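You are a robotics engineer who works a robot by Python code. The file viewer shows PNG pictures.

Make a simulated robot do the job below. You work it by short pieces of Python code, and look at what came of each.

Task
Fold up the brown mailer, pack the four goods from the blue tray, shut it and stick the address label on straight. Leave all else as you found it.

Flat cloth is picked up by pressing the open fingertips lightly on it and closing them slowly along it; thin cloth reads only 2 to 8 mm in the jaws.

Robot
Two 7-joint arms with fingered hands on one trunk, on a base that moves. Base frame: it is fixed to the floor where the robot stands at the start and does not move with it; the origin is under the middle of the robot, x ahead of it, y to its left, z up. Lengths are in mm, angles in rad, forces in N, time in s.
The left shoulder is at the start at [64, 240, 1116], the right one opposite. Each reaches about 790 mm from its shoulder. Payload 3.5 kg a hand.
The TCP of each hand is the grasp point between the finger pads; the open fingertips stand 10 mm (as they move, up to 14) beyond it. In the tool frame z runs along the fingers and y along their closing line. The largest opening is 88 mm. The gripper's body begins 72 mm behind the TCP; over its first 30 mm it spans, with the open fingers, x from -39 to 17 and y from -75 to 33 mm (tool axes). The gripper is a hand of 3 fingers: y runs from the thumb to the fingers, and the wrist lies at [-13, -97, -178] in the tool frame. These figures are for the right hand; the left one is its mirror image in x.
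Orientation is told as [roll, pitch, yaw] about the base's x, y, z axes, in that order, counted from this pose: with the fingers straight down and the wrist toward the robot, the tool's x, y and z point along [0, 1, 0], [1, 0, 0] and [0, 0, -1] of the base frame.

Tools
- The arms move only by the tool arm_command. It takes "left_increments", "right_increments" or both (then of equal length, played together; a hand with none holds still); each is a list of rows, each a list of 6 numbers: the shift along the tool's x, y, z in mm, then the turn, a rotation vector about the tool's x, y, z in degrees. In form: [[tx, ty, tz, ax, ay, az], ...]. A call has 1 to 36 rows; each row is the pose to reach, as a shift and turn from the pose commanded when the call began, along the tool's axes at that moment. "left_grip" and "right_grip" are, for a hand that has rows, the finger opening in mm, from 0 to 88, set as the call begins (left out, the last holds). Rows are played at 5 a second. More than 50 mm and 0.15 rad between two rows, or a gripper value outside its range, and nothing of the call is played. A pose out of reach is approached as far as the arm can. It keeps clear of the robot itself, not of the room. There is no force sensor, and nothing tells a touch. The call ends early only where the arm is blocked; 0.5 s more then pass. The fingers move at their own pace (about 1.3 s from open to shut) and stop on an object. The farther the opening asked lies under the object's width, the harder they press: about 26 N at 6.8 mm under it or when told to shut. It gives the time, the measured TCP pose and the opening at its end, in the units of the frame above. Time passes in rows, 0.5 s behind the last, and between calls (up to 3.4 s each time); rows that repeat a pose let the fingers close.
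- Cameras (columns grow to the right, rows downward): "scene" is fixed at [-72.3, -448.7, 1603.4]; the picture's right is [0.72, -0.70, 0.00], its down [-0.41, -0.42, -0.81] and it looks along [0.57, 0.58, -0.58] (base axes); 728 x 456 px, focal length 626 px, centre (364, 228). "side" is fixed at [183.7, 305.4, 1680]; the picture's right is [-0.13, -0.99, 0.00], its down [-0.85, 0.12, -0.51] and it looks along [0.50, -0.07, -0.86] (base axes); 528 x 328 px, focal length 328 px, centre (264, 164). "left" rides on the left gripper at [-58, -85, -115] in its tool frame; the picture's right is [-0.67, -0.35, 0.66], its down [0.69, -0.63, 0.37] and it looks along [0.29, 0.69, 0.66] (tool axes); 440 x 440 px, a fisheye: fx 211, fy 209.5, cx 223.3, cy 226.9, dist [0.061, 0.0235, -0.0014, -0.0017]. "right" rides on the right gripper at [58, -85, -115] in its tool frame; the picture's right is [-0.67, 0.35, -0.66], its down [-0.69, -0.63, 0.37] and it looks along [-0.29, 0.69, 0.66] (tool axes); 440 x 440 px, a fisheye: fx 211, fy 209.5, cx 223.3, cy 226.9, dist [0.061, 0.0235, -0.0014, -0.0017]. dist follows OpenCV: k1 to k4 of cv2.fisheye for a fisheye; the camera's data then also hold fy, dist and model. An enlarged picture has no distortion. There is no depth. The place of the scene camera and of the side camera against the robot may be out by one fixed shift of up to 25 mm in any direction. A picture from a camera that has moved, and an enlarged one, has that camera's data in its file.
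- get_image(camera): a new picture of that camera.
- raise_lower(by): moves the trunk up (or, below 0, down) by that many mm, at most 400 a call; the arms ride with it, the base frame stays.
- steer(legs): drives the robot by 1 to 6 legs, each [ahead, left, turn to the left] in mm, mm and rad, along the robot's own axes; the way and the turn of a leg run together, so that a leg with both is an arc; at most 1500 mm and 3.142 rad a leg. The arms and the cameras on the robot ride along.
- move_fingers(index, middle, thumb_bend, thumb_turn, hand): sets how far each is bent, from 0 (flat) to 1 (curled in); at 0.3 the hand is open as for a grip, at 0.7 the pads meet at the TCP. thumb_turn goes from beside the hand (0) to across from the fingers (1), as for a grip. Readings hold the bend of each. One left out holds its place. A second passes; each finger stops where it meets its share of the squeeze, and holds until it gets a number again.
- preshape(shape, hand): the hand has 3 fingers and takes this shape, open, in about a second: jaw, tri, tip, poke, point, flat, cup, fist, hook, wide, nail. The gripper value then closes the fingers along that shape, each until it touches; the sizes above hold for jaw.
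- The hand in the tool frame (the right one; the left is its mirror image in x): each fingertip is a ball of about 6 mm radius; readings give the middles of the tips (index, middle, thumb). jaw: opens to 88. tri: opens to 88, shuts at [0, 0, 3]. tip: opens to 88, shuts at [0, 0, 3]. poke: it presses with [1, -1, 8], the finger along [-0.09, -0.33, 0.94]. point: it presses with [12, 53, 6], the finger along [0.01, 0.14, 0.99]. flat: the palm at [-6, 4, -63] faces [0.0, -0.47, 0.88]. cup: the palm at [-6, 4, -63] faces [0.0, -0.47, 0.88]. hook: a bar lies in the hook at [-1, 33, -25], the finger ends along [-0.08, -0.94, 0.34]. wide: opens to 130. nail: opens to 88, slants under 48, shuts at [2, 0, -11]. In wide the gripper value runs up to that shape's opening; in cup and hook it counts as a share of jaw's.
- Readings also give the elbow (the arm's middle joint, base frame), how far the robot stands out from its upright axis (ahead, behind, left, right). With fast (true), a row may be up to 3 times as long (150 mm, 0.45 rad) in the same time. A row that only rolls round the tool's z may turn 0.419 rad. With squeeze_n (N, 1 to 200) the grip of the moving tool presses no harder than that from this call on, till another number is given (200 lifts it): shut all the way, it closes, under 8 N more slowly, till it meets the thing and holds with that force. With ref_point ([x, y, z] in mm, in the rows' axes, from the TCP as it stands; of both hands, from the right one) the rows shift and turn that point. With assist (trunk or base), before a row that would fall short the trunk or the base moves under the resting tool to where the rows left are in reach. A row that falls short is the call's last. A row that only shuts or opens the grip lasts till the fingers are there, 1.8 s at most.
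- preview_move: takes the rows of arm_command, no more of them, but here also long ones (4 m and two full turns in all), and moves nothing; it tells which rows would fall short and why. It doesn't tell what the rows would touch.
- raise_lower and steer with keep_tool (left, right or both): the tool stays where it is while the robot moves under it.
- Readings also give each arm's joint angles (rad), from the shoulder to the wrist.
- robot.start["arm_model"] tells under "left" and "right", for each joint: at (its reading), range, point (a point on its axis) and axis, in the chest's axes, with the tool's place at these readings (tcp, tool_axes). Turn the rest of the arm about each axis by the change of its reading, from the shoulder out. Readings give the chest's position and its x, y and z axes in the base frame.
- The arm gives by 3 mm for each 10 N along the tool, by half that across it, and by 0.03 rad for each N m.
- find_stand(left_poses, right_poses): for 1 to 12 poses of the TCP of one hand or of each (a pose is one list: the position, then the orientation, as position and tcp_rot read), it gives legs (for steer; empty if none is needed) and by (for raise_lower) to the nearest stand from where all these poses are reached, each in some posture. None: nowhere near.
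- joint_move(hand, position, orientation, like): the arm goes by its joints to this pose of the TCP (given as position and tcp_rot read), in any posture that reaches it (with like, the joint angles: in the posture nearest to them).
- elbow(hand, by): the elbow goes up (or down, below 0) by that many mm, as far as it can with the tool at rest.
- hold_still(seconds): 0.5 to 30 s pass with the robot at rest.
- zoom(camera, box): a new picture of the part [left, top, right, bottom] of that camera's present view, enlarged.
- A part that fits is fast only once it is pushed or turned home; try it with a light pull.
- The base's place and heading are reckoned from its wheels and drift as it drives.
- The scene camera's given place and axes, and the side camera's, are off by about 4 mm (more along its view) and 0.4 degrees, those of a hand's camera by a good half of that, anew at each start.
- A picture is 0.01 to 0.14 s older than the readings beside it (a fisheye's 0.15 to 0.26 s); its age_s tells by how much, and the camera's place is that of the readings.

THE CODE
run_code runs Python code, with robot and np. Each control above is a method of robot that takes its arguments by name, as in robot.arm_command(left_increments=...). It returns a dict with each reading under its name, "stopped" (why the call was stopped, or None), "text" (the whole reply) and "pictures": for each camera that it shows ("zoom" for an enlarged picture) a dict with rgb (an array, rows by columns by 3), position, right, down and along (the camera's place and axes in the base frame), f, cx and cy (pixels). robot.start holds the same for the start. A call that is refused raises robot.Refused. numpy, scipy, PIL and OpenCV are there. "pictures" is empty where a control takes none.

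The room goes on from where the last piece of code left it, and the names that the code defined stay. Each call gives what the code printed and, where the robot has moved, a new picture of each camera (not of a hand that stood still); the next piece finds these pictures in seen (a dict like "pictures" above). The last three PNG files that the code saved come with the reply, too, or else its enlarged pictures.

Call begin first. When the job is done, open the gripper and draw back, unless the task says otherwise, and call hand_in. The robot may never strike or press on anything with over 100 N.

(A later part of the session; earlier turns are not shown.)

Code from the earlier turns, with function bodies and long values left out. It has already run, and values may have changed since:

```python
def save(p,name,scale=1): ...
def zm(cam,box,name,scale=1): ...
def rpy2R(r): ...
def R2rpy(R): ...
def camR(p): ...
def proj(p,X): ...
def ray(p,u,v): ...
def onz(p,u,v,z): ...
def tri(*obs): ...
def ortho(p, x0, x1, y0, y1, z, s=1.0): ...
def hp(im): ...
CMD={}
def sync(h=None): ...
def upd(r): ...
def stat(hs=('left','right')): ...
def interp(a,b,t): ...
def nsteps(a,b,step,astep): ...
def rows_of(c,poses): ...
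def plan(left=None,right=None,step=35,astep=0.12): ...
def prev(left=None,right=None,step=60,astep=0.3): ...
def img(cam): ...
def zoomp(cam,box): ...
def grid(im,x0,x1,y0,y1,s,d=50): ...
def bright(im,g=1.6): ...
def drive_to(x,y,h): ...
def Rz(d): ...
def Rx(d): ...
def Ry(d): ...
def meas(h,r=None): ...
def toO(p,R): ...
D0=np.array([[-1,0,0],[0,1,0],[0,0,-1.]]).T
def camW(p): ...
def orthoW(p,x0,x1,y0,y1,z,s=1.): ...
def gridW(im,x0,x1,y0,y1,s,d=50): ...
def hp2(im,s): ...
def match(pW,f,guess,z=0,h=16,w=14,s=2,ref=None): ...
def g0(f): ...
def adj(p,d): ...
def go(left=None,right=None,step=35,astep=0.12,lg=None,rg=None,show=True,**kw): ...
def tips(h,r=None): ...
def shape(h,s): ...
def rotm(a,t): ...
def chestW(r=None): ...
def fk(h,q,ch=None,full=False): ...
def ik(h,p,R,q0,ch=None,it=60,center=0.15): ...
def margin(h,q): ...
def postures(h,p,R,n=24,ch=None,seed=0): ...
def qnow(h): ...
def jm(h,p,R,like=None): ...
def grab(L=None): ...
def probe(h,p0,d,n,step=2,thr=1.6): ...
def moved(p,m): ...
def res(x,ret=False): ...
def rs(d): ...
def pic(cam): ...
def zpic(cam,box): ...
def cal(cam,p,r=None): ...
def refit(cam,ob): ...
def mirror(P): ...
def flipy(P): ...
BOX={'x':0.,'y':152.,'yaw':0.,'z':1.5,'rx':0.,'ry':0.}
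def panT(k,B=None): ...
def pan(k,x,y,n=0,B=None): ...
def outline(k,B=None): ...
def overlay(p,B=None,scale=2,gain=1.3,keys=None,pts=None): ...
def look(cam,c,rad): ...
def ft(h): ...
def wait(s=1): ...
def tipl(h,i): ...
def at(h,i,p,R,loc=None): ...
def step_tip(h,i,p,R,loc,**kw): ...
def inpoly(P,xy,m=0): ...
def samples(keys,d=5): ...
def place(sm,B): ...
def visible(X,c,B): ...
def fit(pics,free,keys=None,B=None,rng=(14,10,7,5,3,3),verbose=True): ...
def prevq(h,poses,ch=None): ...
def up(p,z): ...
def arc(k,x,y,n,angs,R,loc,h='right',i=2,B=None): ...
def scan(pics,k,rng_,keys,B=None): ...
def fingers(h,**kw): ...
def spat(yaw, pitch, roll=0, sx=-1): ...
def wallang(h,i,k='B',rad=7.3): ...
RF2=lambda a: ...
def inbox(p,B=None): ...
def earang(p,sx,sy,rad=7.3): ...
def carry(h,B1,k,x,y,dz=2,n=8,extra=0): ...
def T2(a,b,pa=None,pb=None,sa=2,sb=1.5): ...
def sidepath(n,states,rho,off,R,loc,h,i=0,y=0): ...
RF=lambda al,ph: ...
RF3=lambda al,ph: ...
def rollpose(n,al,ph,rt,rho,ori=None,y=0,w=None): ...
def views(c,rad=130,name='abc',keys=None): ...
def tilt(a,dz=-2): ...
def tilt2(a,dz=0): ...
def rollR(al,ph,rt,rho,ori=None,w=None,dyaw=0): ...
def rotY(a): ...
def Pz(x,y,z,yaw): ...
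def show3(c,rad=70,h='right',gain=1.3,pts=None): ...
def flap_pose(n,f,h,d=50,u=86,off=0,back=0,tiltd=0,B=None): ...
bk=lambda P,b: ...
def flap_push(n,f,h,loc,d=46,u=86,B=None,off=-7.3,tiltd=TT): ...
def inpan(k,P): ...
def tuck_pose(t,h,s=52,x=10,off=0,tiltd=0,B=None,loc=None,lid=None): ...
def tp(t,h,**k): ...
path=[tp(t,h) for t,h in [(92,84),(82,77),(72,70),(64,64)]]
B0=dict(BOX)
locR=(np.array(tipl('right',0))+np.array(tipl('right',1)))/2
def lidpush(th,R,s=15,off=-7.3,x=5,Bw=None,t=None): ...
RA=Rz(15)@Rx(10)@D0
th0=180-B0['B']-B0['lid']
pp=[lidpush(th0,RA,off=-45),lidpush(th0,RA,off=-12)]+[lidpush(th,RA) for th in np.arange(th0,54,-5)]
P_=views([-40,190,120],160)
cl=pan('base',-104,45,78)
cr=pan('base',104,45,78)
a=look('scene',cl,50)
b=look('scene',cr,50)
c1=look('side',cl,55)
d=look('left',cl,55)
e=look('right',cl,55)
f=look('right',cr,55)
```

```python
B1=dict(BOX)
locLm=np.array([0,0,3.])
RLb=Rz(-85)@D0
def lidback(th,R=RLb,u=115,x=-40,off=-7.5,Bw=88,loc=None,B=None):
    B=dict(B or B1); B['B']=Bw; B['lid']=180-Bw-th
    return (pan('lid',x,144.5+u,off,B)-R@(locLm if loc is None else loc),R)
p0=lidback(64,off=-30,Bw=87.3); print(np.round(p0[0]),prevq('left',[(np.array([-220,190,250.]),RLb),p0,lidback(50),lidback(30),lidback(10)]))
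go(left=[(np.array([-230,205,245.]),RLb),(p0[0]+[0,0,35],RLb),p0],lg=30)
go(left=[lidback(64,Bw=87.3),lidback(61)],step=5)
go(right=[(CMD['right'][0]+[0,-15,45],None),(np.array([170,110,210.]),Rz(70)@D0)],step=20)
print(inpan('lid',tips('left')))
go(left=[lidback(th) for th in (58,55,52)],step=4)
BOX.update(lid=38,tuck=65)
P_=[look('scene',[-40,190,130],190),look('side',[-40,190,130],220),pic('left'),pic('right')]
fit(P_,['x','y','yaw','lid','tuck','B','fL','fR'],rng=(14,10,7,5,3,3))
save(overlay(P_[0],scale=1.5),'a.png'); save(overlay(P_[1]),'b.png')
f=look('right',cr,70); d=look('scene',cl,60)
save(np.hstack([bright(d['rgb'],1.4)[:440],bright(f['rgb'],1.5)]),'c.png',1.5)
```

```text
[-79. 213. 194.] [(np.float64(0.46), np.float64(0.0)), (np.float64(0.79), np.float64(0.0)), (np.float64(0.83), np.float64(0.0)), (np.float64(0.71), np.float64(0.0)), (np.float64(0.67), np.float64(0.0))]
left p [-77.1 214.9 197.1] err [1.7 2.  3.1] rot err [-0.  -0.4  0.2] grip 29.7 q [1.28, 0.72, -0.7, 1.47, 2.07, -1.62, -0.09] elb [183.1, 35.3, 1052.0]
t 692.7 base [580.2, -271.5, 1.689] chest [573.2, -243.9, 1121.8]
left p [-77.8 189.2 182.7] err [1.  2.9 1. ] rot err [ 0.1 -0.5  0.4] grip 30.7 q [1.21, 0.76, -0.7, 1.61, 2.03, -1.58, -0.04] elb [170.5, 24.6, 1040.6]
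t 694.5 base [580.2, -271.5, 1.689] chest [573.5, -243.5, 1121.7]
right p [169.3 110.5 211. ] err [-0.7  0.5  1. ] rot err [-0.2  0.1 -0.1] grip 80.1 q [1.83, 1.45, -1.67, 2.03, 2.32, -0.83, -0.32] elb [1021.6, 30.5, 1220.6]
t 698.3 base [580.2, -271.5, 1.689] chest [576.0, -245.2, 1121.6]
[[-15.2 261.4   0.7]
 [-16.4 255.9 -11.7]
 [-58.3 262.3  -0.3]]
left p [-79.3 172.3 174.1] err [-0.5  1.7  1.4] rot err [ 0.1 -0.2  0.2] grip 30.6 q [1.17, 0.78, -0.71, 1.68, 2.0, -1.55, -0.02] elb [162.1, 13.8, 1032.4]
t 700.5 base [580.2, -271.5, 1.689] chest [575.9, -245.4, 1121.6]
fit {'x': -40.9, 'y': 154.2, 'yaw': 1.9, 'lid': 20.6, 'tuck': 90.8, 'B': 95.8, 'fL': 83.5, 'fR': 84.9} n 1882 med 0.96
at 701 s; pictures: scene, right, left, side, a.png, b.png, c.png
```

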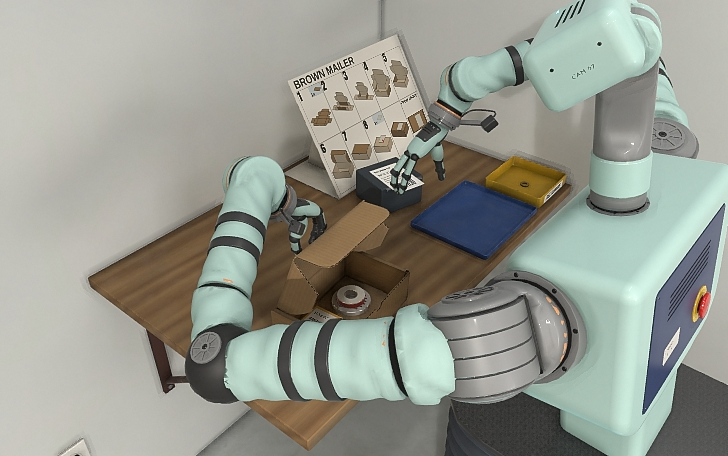

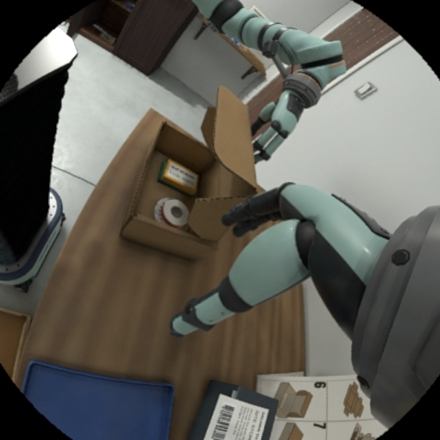

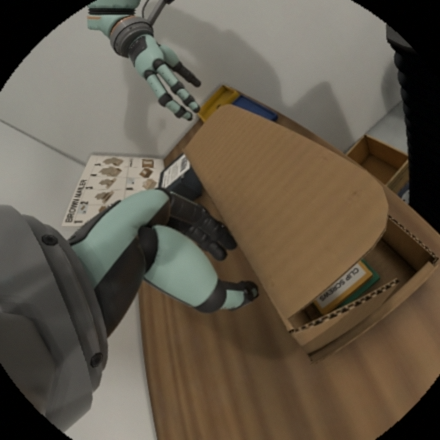

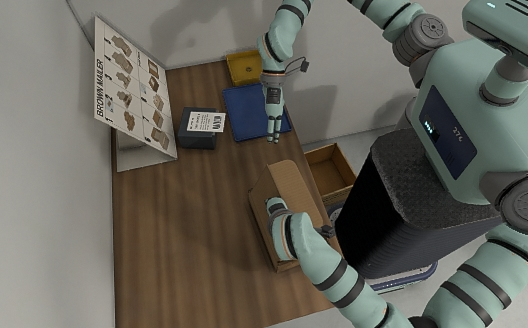

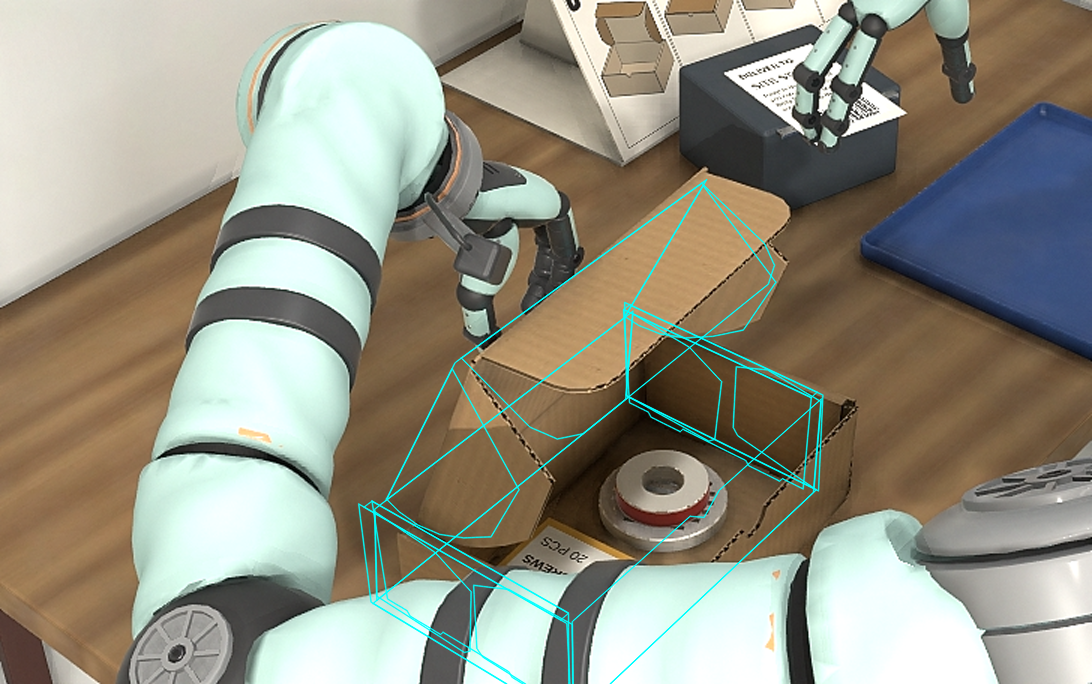

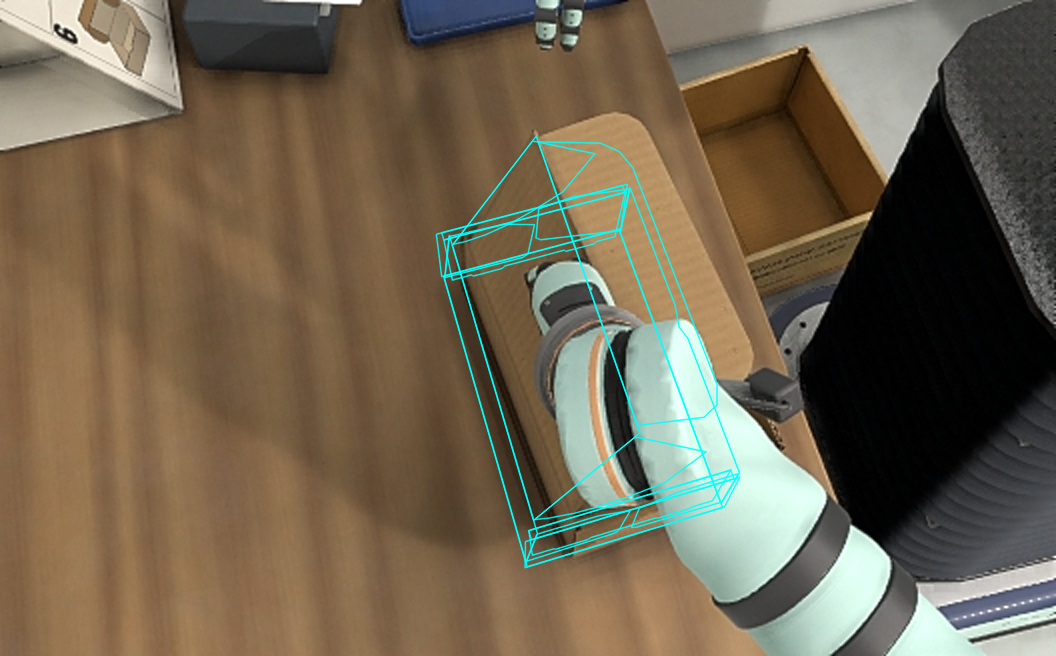

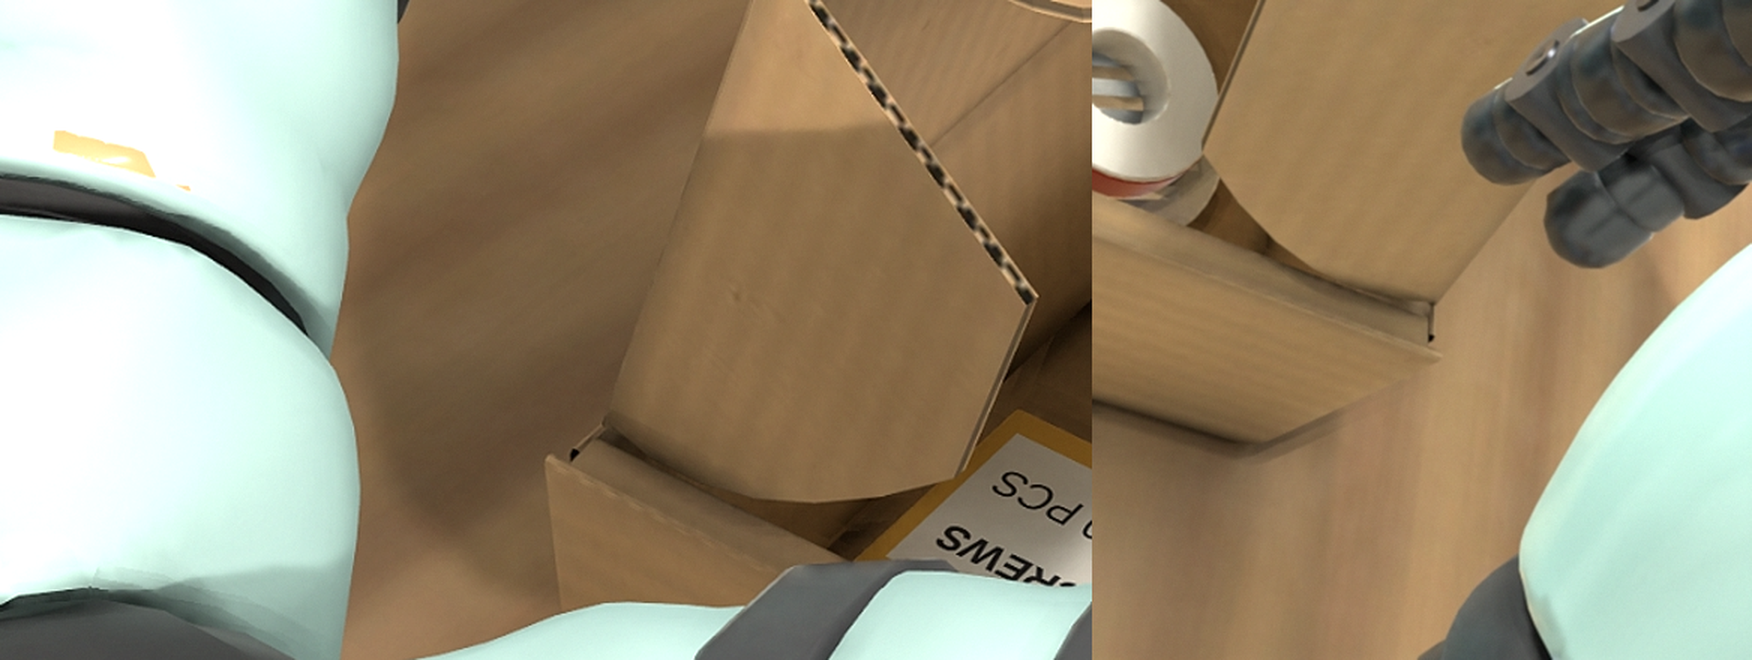

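```python
go(left=[(CMD['left'][0]+[0,30,10],None),(CMD['left'][0]+[0,60,20],None),(np.array([-240,215,240.]),RLb)],step=12)
jm('right',np.array([170,110,210.]),Rz(70)@D0,like=[1.0,1.1,-0.6,1.95,2.1,-1.45,0.0])
BOX.update(x=-33,y=135,yaw=5,B=86,lid=8,tuck=64,fL=85,fR=84)
P_=[look('scene',[-40,170,130],190),look('side',[-40,170,130],220),pic('left'),pic('right')]
fit(P_,['x','y','yaw'],keys=['base','F','oL','oR','sL','sR'],rng=(14,10,7,5,3))
fit(P_,['lid'],keys=['lid','tuck','fL','fR'],rng=(25,18,12,7))
fit(P_,['x','y','yaw','lid','tuck','B','fL','fR'],rng=(10,7,5,3,3))
P_=views([-40,170,120],170)
```

```text
left p [-239.8  216.5  241.3] err [0.2 1.5 1.3] rot err [ 0.1 -0.2  0.2] grip 30.1 q [1.19, 1.06, -0.57, 1.44, 2.42, -1.82, -0.28] elb [104.2, -24.4, 1084.6]
t 705.3 base [580.2, -271.5, 1.689] chest [575.0, -245.0, 1122.2]
right p [169.  110.1 211.4] err [-1.   0.1  1.4] rot err [ 0.1 -0.1 -0. ] grip 80.1 q [1.03, 1.23, -0.6, 2.02, 2.13, -1.43, 0.08] elb [1028.5, 35.9, 1081.5]
t 707.1 base [580.2, -271.5, 1.689] chest [574.4, -243.7, 1119.5]
fit {'x': -37.2, 'y': 130.0, 'yaw': 5.1} n 1356 med 0.84
fit {'lid': 18.6} n 1182 med 1.41
fit {'x': -37.9, 'y': 130.1, 'yaw': 5.5, 'lid': 12.6, 'tuck': 66.1, 'B': 90.0, 'fL': 83.0, 'fR': 82.5} n 3252 med 0.69
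at 707 s; pictures: scene, left, side, a.png, b.png, c.png
```

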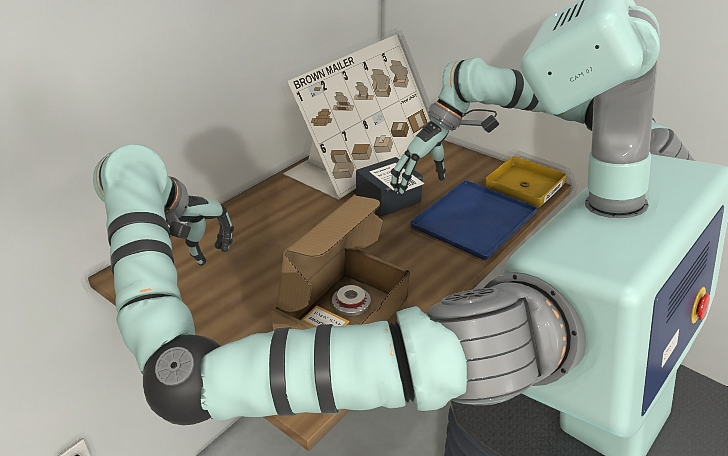

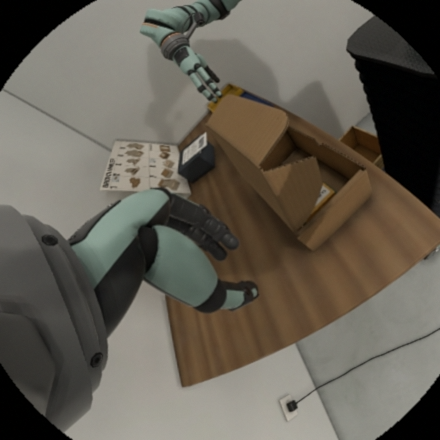

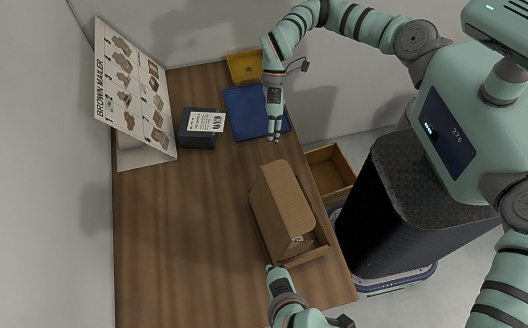

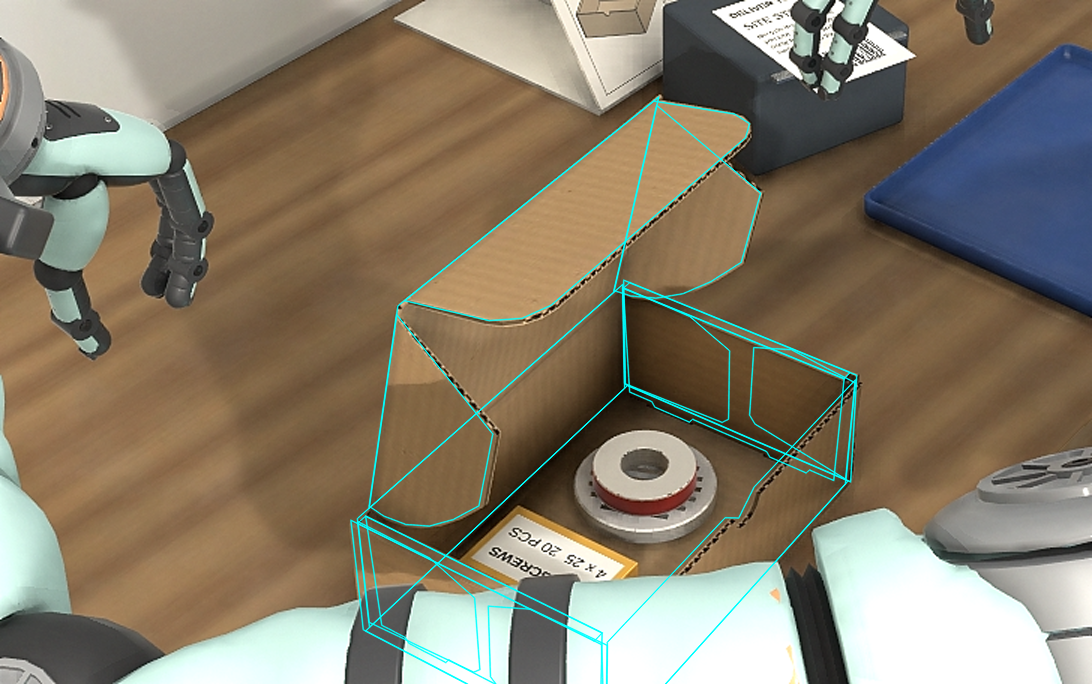

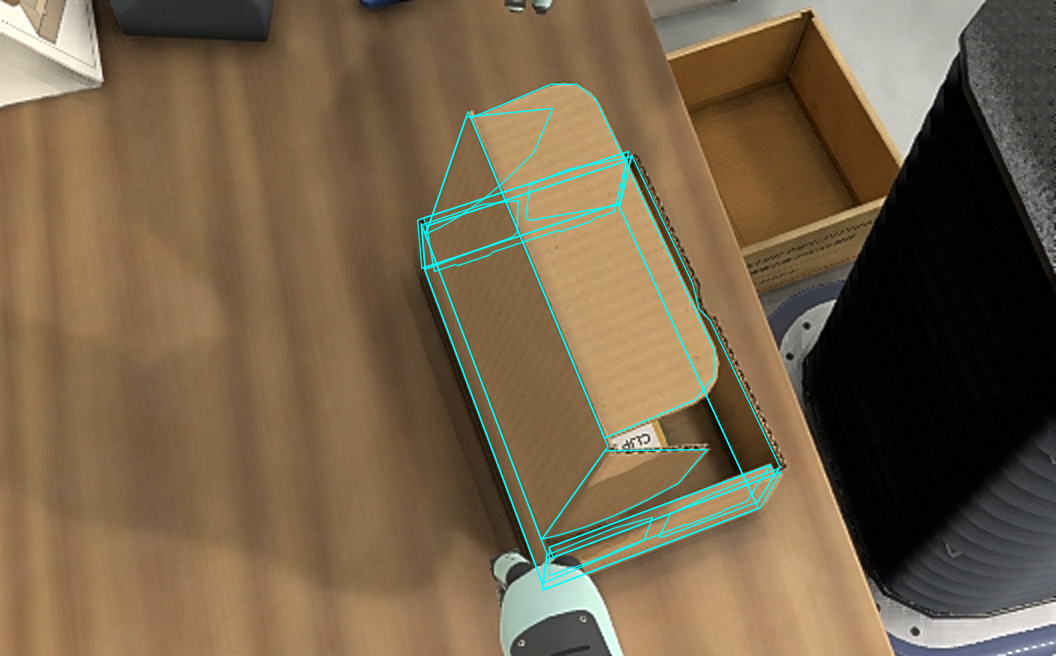

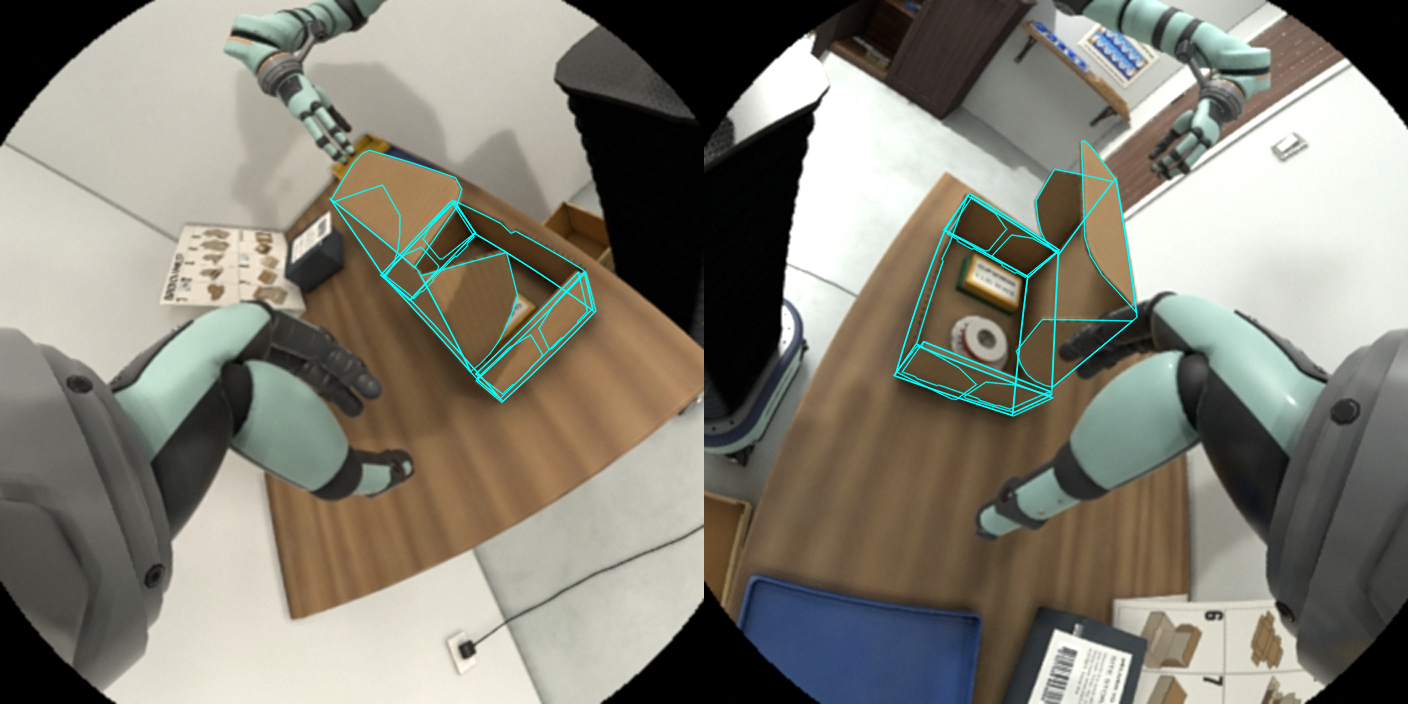

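```python
fit(P_,['F'],keys=['F'],rng=(7,5,3))
def fpinch(lean,z=54,x=35,B=None,side=0):
    B=B or BOX
    R=Rz(B['yaw'])@Rx(lean)@D0@Ry(side)
    return (pan('F',x,-71.5-z,0,B)-R[:,2]*3,R)
B2=dict(BOX,x=-40,y=168,yaw=0)
for lean in (0,15,30):
  for side in (0,25):
    P=fpinch(lean,side=side)
    print(lean,side,np.round(P[1][:,2],2),[(float(a),float(b)) for a,b in prevq('right',[(np.array([100,40,150.]),Rz(40)@D0),bk(P,45),P,fpinch(lean,B=B2,side=side)])])
```

```text
fit {'F': 87.4} n 329 med 0.69
0 0 [ 0.  0. -1.] [(0.06, 0.0), (0.29, 0.0), (0.35, 0.0), (0.49, 0.0)]
0 25 [-0.4 -0.  -0.9] [(0.06, 0.0), (0.19, 0.0), (0.28, 0.0), (0.39, 0.0)]
15 0 [-0.   0.3 -1. ] [(0.06, 0.0), (0.18, 0.0), (0.28, 0.0), (0.43, 0.0)]
15 25 [-0.4  0.2 -0.9] [(0.06, 0.0), (0.09, 0.0), (0.23, 0.0), (0.34, 0.0)]
30 0 [-0.1  0.5 -0.9] [(0.06, 0.0), (0.15, 0.0), (0.29, 0.0), (0.43, 0.0)]
30 25 [-0.5  0.4 -0.8] [(0.06, 0.0), (0.09, 0.0), (0.25, 0.0), (0.36, 0.0)]
at 707 s; pictures: none, as the robot has not moved
```

```python
P=fpinch(30,z=57)
go(right=[(np.array([110,80,170.]),Rz(35)@D0),(P[0]+[0,0,60],P[1])],rg=40)
go(right=[P],step=10)
print(inpan('F',tips('right')))
go(right=[CMD['right']]*6,rg=0,squeeze_n=22)
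path=[fpinch(30,z=57,B=dict(BOX,x=BOX['x']+(B2['x']-BOX['x'])*a,y=BOX['y']+(B2['y']-BOX['y'])*a,yaw=BOX['yaw']*(1-a)-1.5*a)) for a in np.linspace(0,1,9)]
go(right=path,step=6)
BOX.update(x=-40,y=168,yaw=0)
P_=[look('scene',[-40,190,130],190),look('side',[-40,190,130],220),pic('left'),pic('right')]
fit(P_,['x','y','yaw'],rng=(14,10,7,5,3))
fit(P_,['x','y','yaw','lid','tuck','B','F'],rng=(7,5,3,3))
P_=views([-40,190,120],170)
```

```text
right p [  2.5  56.7 120.8] err [-1.7 -1.5 -0.3] rot err [-0.  -0.1  0.2] grip 39.4 q [0.84, 0.48, -1.22, 2.37, 0.42, -2.26, 2.07] elb [865.4, 40.3, 905.2]
t 710.3 base [580.2, -271.5, 1.689] chest [573.8, -245.4, 1120.9]
right p [ 2.5 57.5 61.6] err [-1.8 -0.7  0.5] rot err [ 0.  -0.   0.4] grip 39.4 q [0.84, 0.52, -1.38, 2.24, 0.26, -2.09, 2.16] elb [875.9, 35.7, 904.6]
t 712.3 base [580.2, -271.5, 1.689] chest [573.6, -245.2, 1120.8]
[[  28.6 -140.9   22.3]
 [  42.  -141.2   22.6]
 [  33.8 -116.9  -24.5]]
right p [ 3.7 58.2 60.8] err [-0.5  0.  -0.3] rot err [-0.2 -0.1  0.2] grip 0.0 q [0.84, 0.52, -1.38, 2.24, 0.26, -2.09, 2.16] elb [880.3, 34.1, 905.8]
t 714.9 base [580.2, -271.5, 1.689] chest [573.6, -245.1, 1120.8]
right p [-7.6 92.2 60.5] err [-0.6  0.8 -0.6] rot err [-0.1 -0.1  0.3] grip 0.0 q [0.84, 0.41, -1.29, 2.09, 0.3, -2.14, 2.17] elb [846.3, 32.9, 896.6]
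t 717.1 base [580.2, -271.5, 1.689] chest [573.4, -245.1, 1121.0]
fit {'x': -40.1, 'y': 168.1, 'yaw': -0.4} n 3012 med 0.59
fit {'x': -40.3, 'y': 168.0, 'yaw': -0.5, 'lid': 12.9, 'tuck': 64.9, 'B': 89.7, 'F': 86.1} n 3038 med 0.61
at 717 s; pictures: scene, right, side, a.png, b.png, c.png
```

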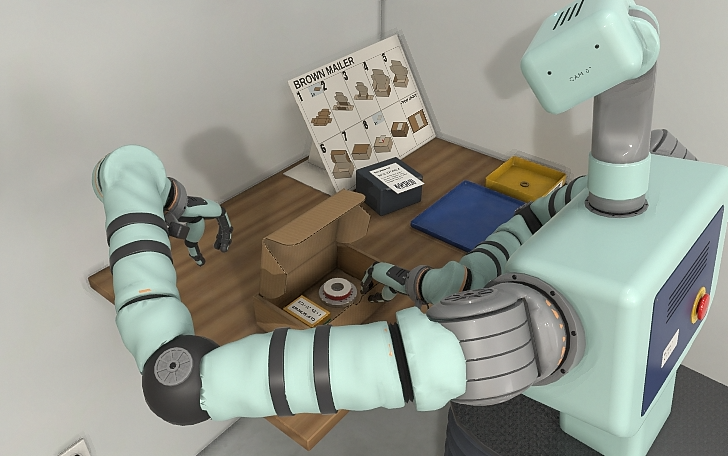

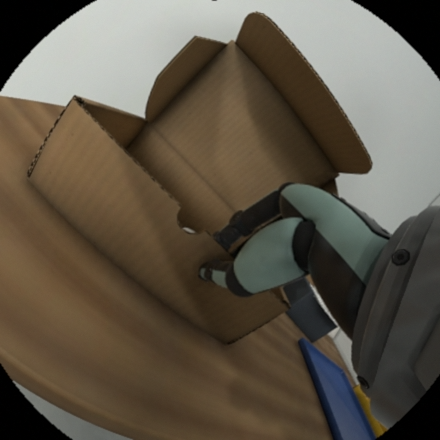

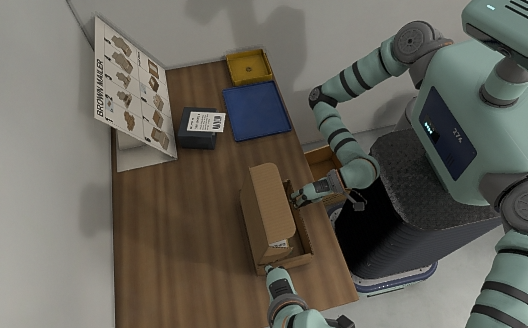

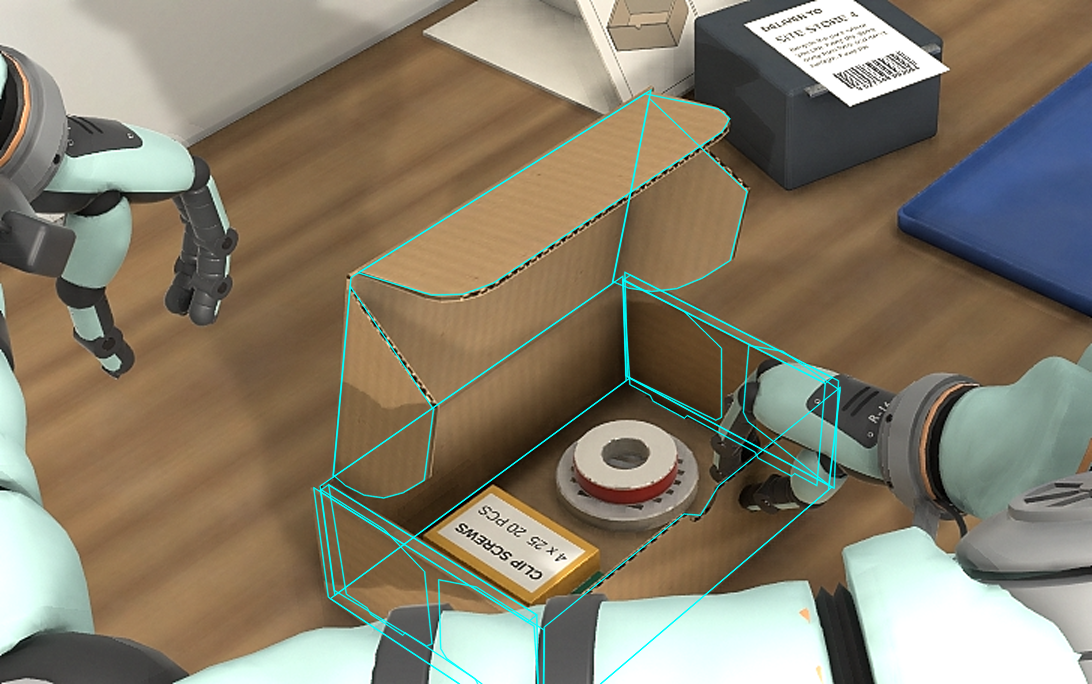

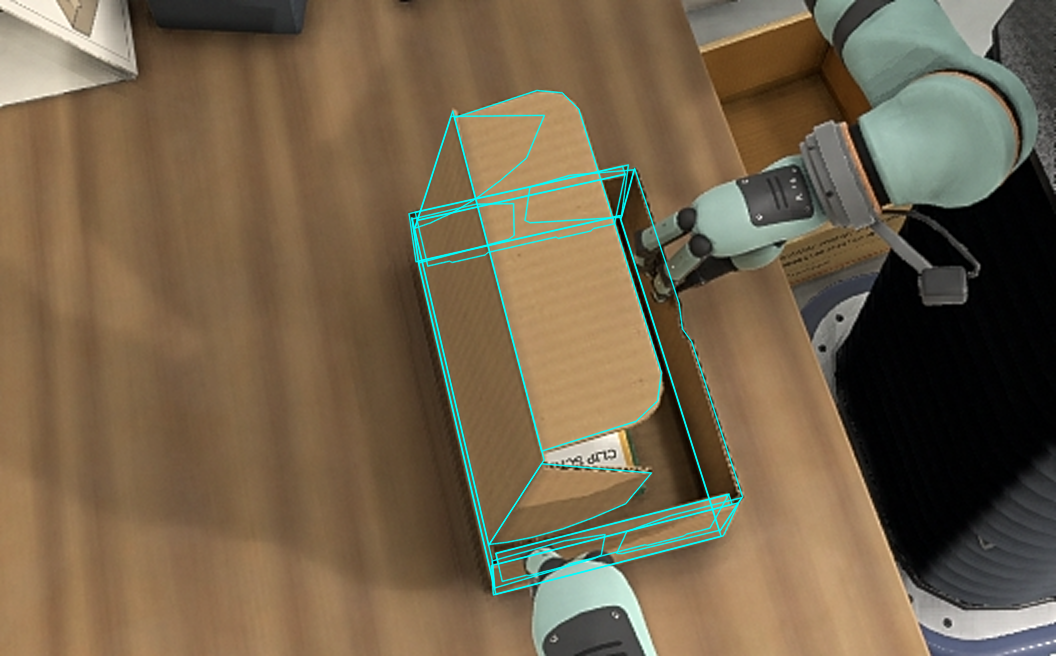

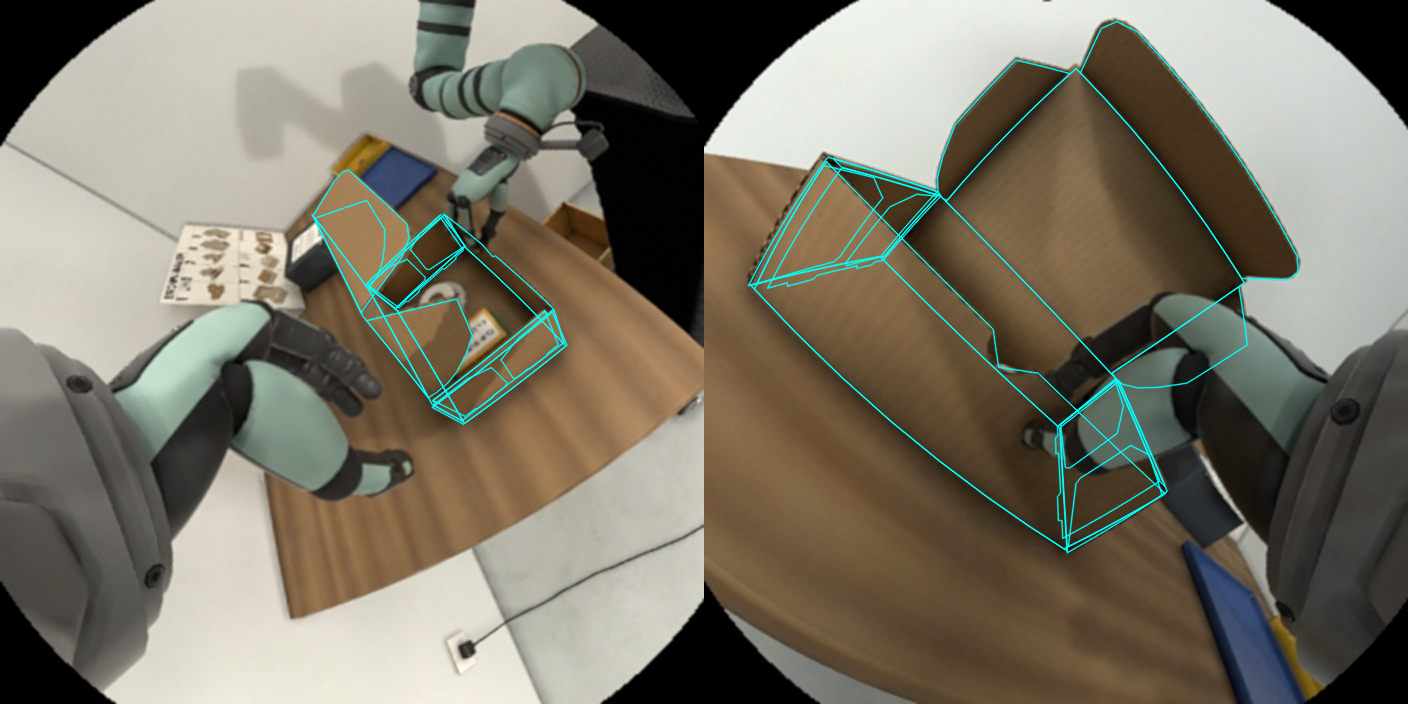

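```python
B1=dict(BOX)
RLb=Rz(-88)@D0
lb=lambda th,off=-12,u=118: lidback(th,R=RLb,u=u,x=5,off=off,Bw=90,B=B1)
p0=lb(77,off=-34)
print(np.round(p0[0]),prevq('left',[p0,lb(60),lb(45)]))
go(left=[(np.array([-200,255,250.]),RLb),(p0[0]+[0,0,45],RLb),p0])
go(left=[lb(th) for th in np.arange(77,54,-2)],step=5)
stat(['right'])
BOX.update(lid=34)
P_=[look('scene',[-40,190,130],190),look('side',[-40,190,130],220),pic('left'),pic('right')]
fit(P_,['x','y','yaw'],keys=['base','F','oL','oR','sL','sR'],rng=(10,7,5,3))
fit(P_,['lid'],keys=['lid','tuck','fL','fR'],rng=(25,18,12,7))
fit(P_,['x','y','yaw','lid','tuck','B','fL','fR'],rng=(7,5,3,3))
print(inpan('lid',tips('left')))
P_=views([-40,190,120],170)
cl=pan('base',-104,40,78); cr=pan('base',104,40,78)
save(np.hstack([bright(look('scene',cl,60)['rgb'],1.4)[:440],bright(look('right',cl,70)['rgb'],1.5),bright(look('right',cr,70)['rgb'],1.5)]),'b.png',1.2)
```

```text
[-35. 246. 200.] [(np.float64(0.8), np.float64(0.0)), (np.float64(0.85), np.float64(0.0)), (np.float64(0.89), np.float64(0.0))]
left p [-33.9 249.3 200.9] err [0.7 3.3 0.7] rot err [ 0.  -0.1  0.4] grip 30.1 q [1.41, 0.56, -0.75, 1.18, 2.09, -1.64, -0.22] elb [236.9, 64.8, 1070.5]
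t 719.4 base [580.2, -271.5, 1.689] chest [575.2, -243.6, 1120.5]
left p [-34.2 184.3 181.6] err [1.  2.7 0.5] rot err [ 0.1 -0.2  0.5] grip 30.7 q [1.28, 0.68, -0.77, 1.56, 2.0, -1.55, -0.04] elb [195.4, 41.1, 1046.0]
t 723.0 base [580.2, -271.5, 1.689] chest [574.9, -244.0, 1120.5]
right p [-6.7 91.2 60. ] err [ 0.3 -0.3 -1.1] rot err [-0.3 -0.1  0.1] grip 0.0 q [0.83, 0.41, -1.29, 2.09, 0.3, -2.14, 2.17] elb [845.0, 33.9, 897.4]
t 723.0 base [580.2, -271.5, 1.689] chest [574.9, -244.0, 1120.5]
fit {'x': -41.0, 'y': 168.6, 'yaw': -1.1} n 540 med 0.49
fit {'lid': 34.0} n 943 med 1.72
fit {'x': -41.0, 'y': 169.0, 'yaw': -0.8, 'lid': 30.8, 'tuck': 63.2, 'B': 92.2, 'fL': 86.4, 'fR': 84.5} n 1798 med 0.56
[[ 28.2 262.9  -8.9]
 [ 27.1 255.6 -20.4]
 [-15.2 262.6 -11. ]]
at 723 s; pictures: scene, left, side, a.png, c.png, b.png
```

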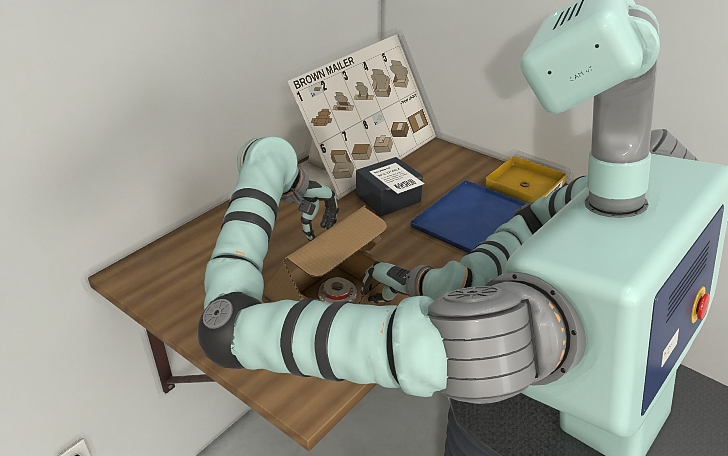

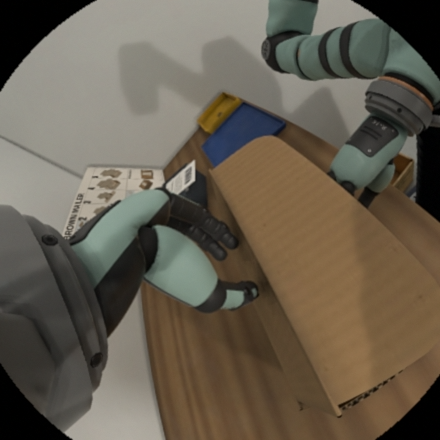

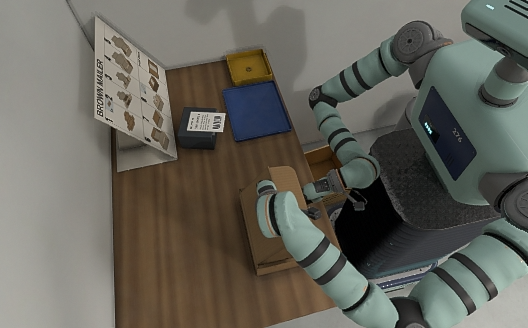

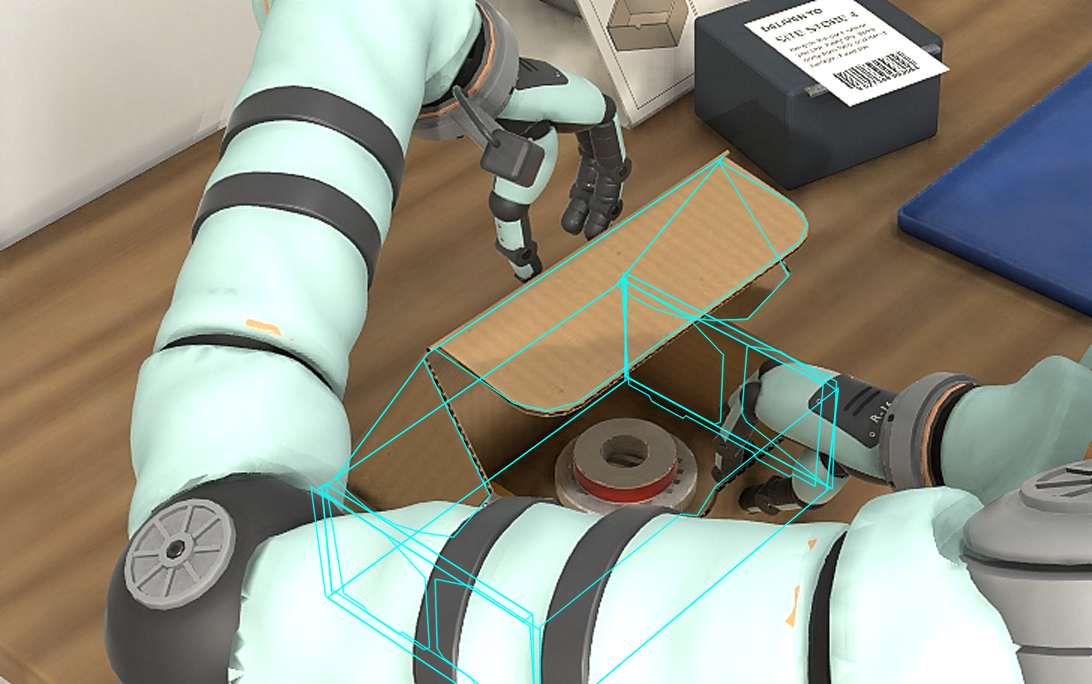

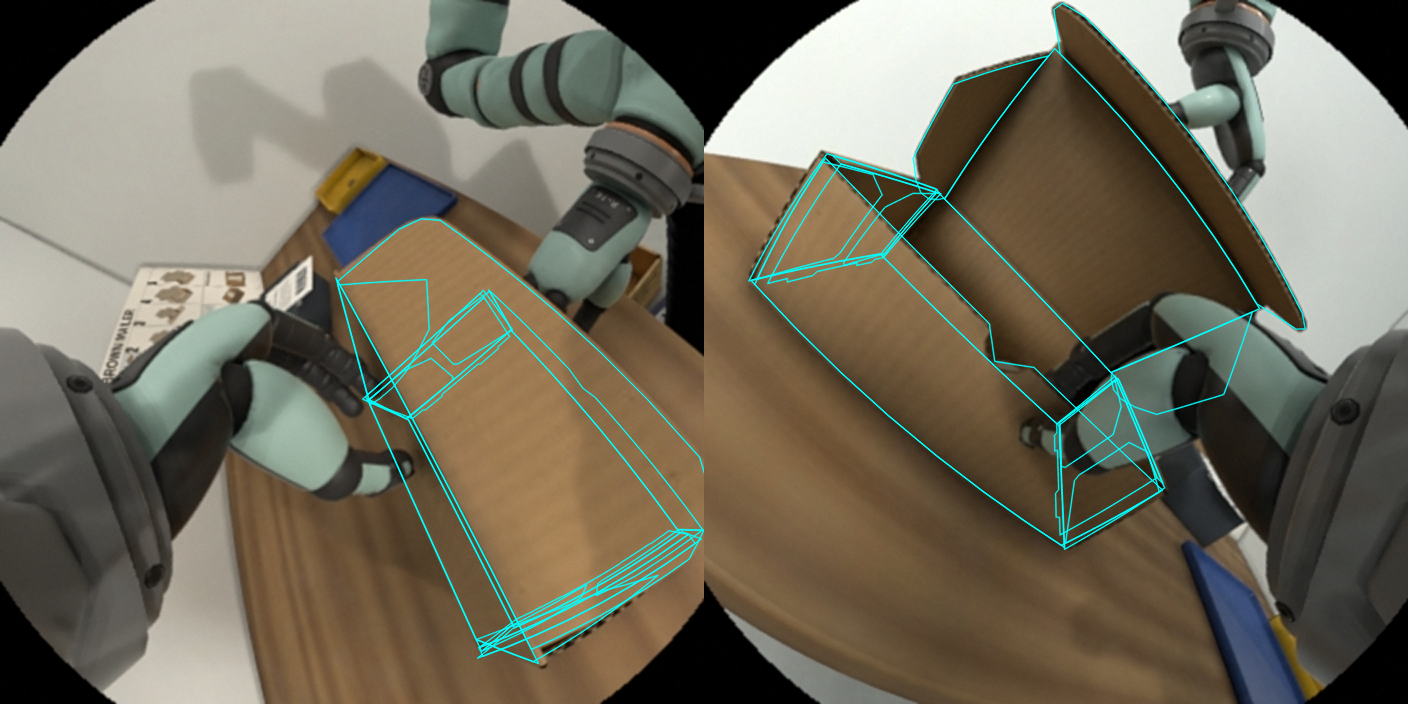

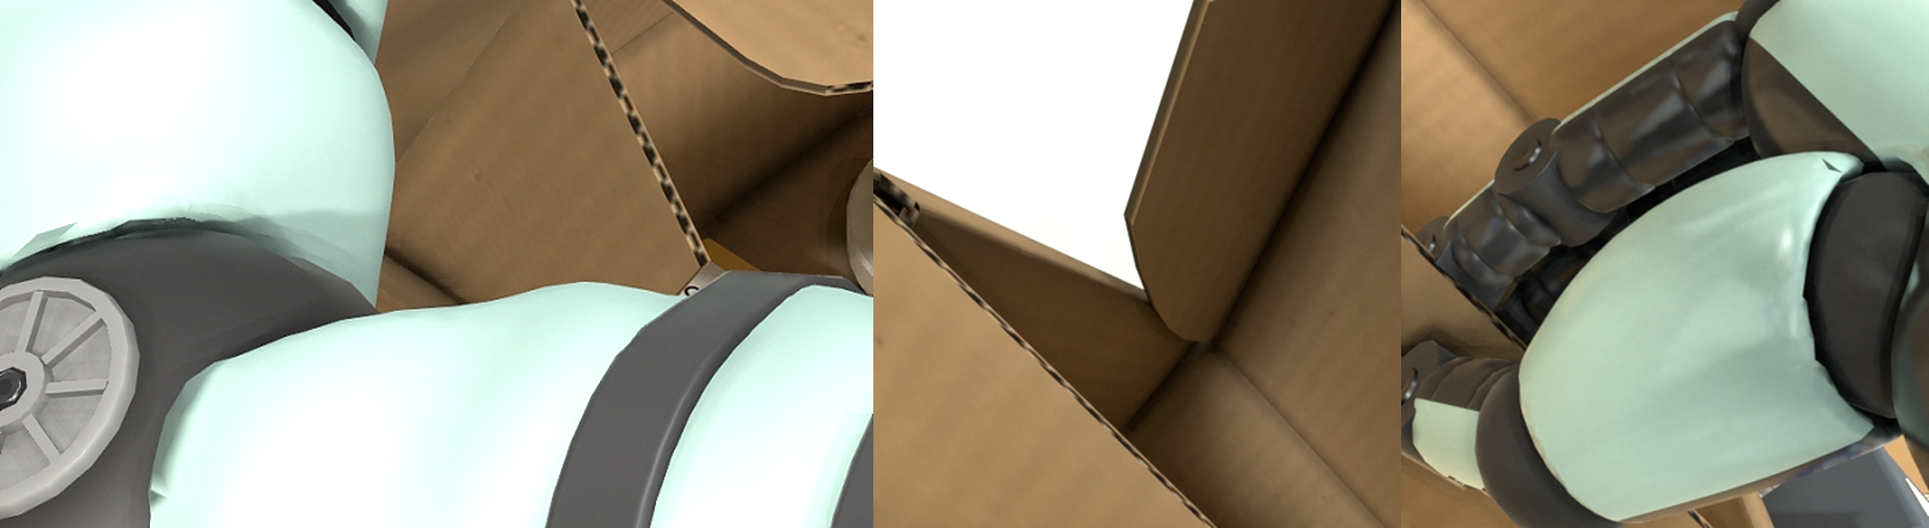

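```python
go(left=[lb(th,off=-11) for th in np.arange(53,42,-2)],step=5)
stat(['right'])
BOX.update(lid=43)
P_=[look('scene',[-40,190,130],190),look('side',[-40,190,130],220),pic('left'),pic('right')]
fit(P_,['lid'],keys=['lid','tuck','fL','fR'],rng=(12,7,5))
fit(P_,['x','y','yaw','lid','tuck','B','fL','fR'],rng=(7,5,3,3))
print(inpan('lid',tips('left')))
P_=views([-40,170,110],150)
cl=pan('base',-104,10,78); cr=pan('base',104,10,78)
save(np.hstack([bright(look('scene',cr,60)['rgb'],1.6)[:440],bright(look('right',cl,70)['rgb'],1.5)]),'b.png',1.5)
```

```text
left p [-34.2 161.8 168.2] err [1.2 1.2 2.1] rot err [ 0.1 -0.2  0.5] grip 31.1 q [1.23, 0.7, -0.78, 1.66, 1.96, -1.52, 0.01] elb [189.6, 36.7, 1036.3]
t 724.7 base [580.2, -271.5, 1.689] chest [575.0, -244.1, 1120.5]
right p [-6.7 91.2 60.1] err [ 0.3 -0.3 -1. ] rot err [-0.2 -0.1  0.1] grip 0.0 q [0.84, 0.41, -1.29, 2.09, 0.3, -2.14, 2.17] elb [845.0, 33.9, 897.4]
t 724.7 base [580.2, -271.5, 1.689] chest [575.0, -244.1, 1120.5]
fit {'lid': 43.1} n 910 med 1.48
fit {'x': -39.4, 'y': 170.7, 'yaw': -2.3, 'lid': 44.8, 'tuck': 60.1, 'B': 91.5, 'fL': 87.4, 'fR': 84.5} n 1788 med 0.79
[[ 27.2 266.   -9.3]
 [ 25.8 256.3 -18.8]
 [-16.2 266.  -10.5]]
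at 725 s; pictures: scene, left, side, a.png, c.png, b.png
```

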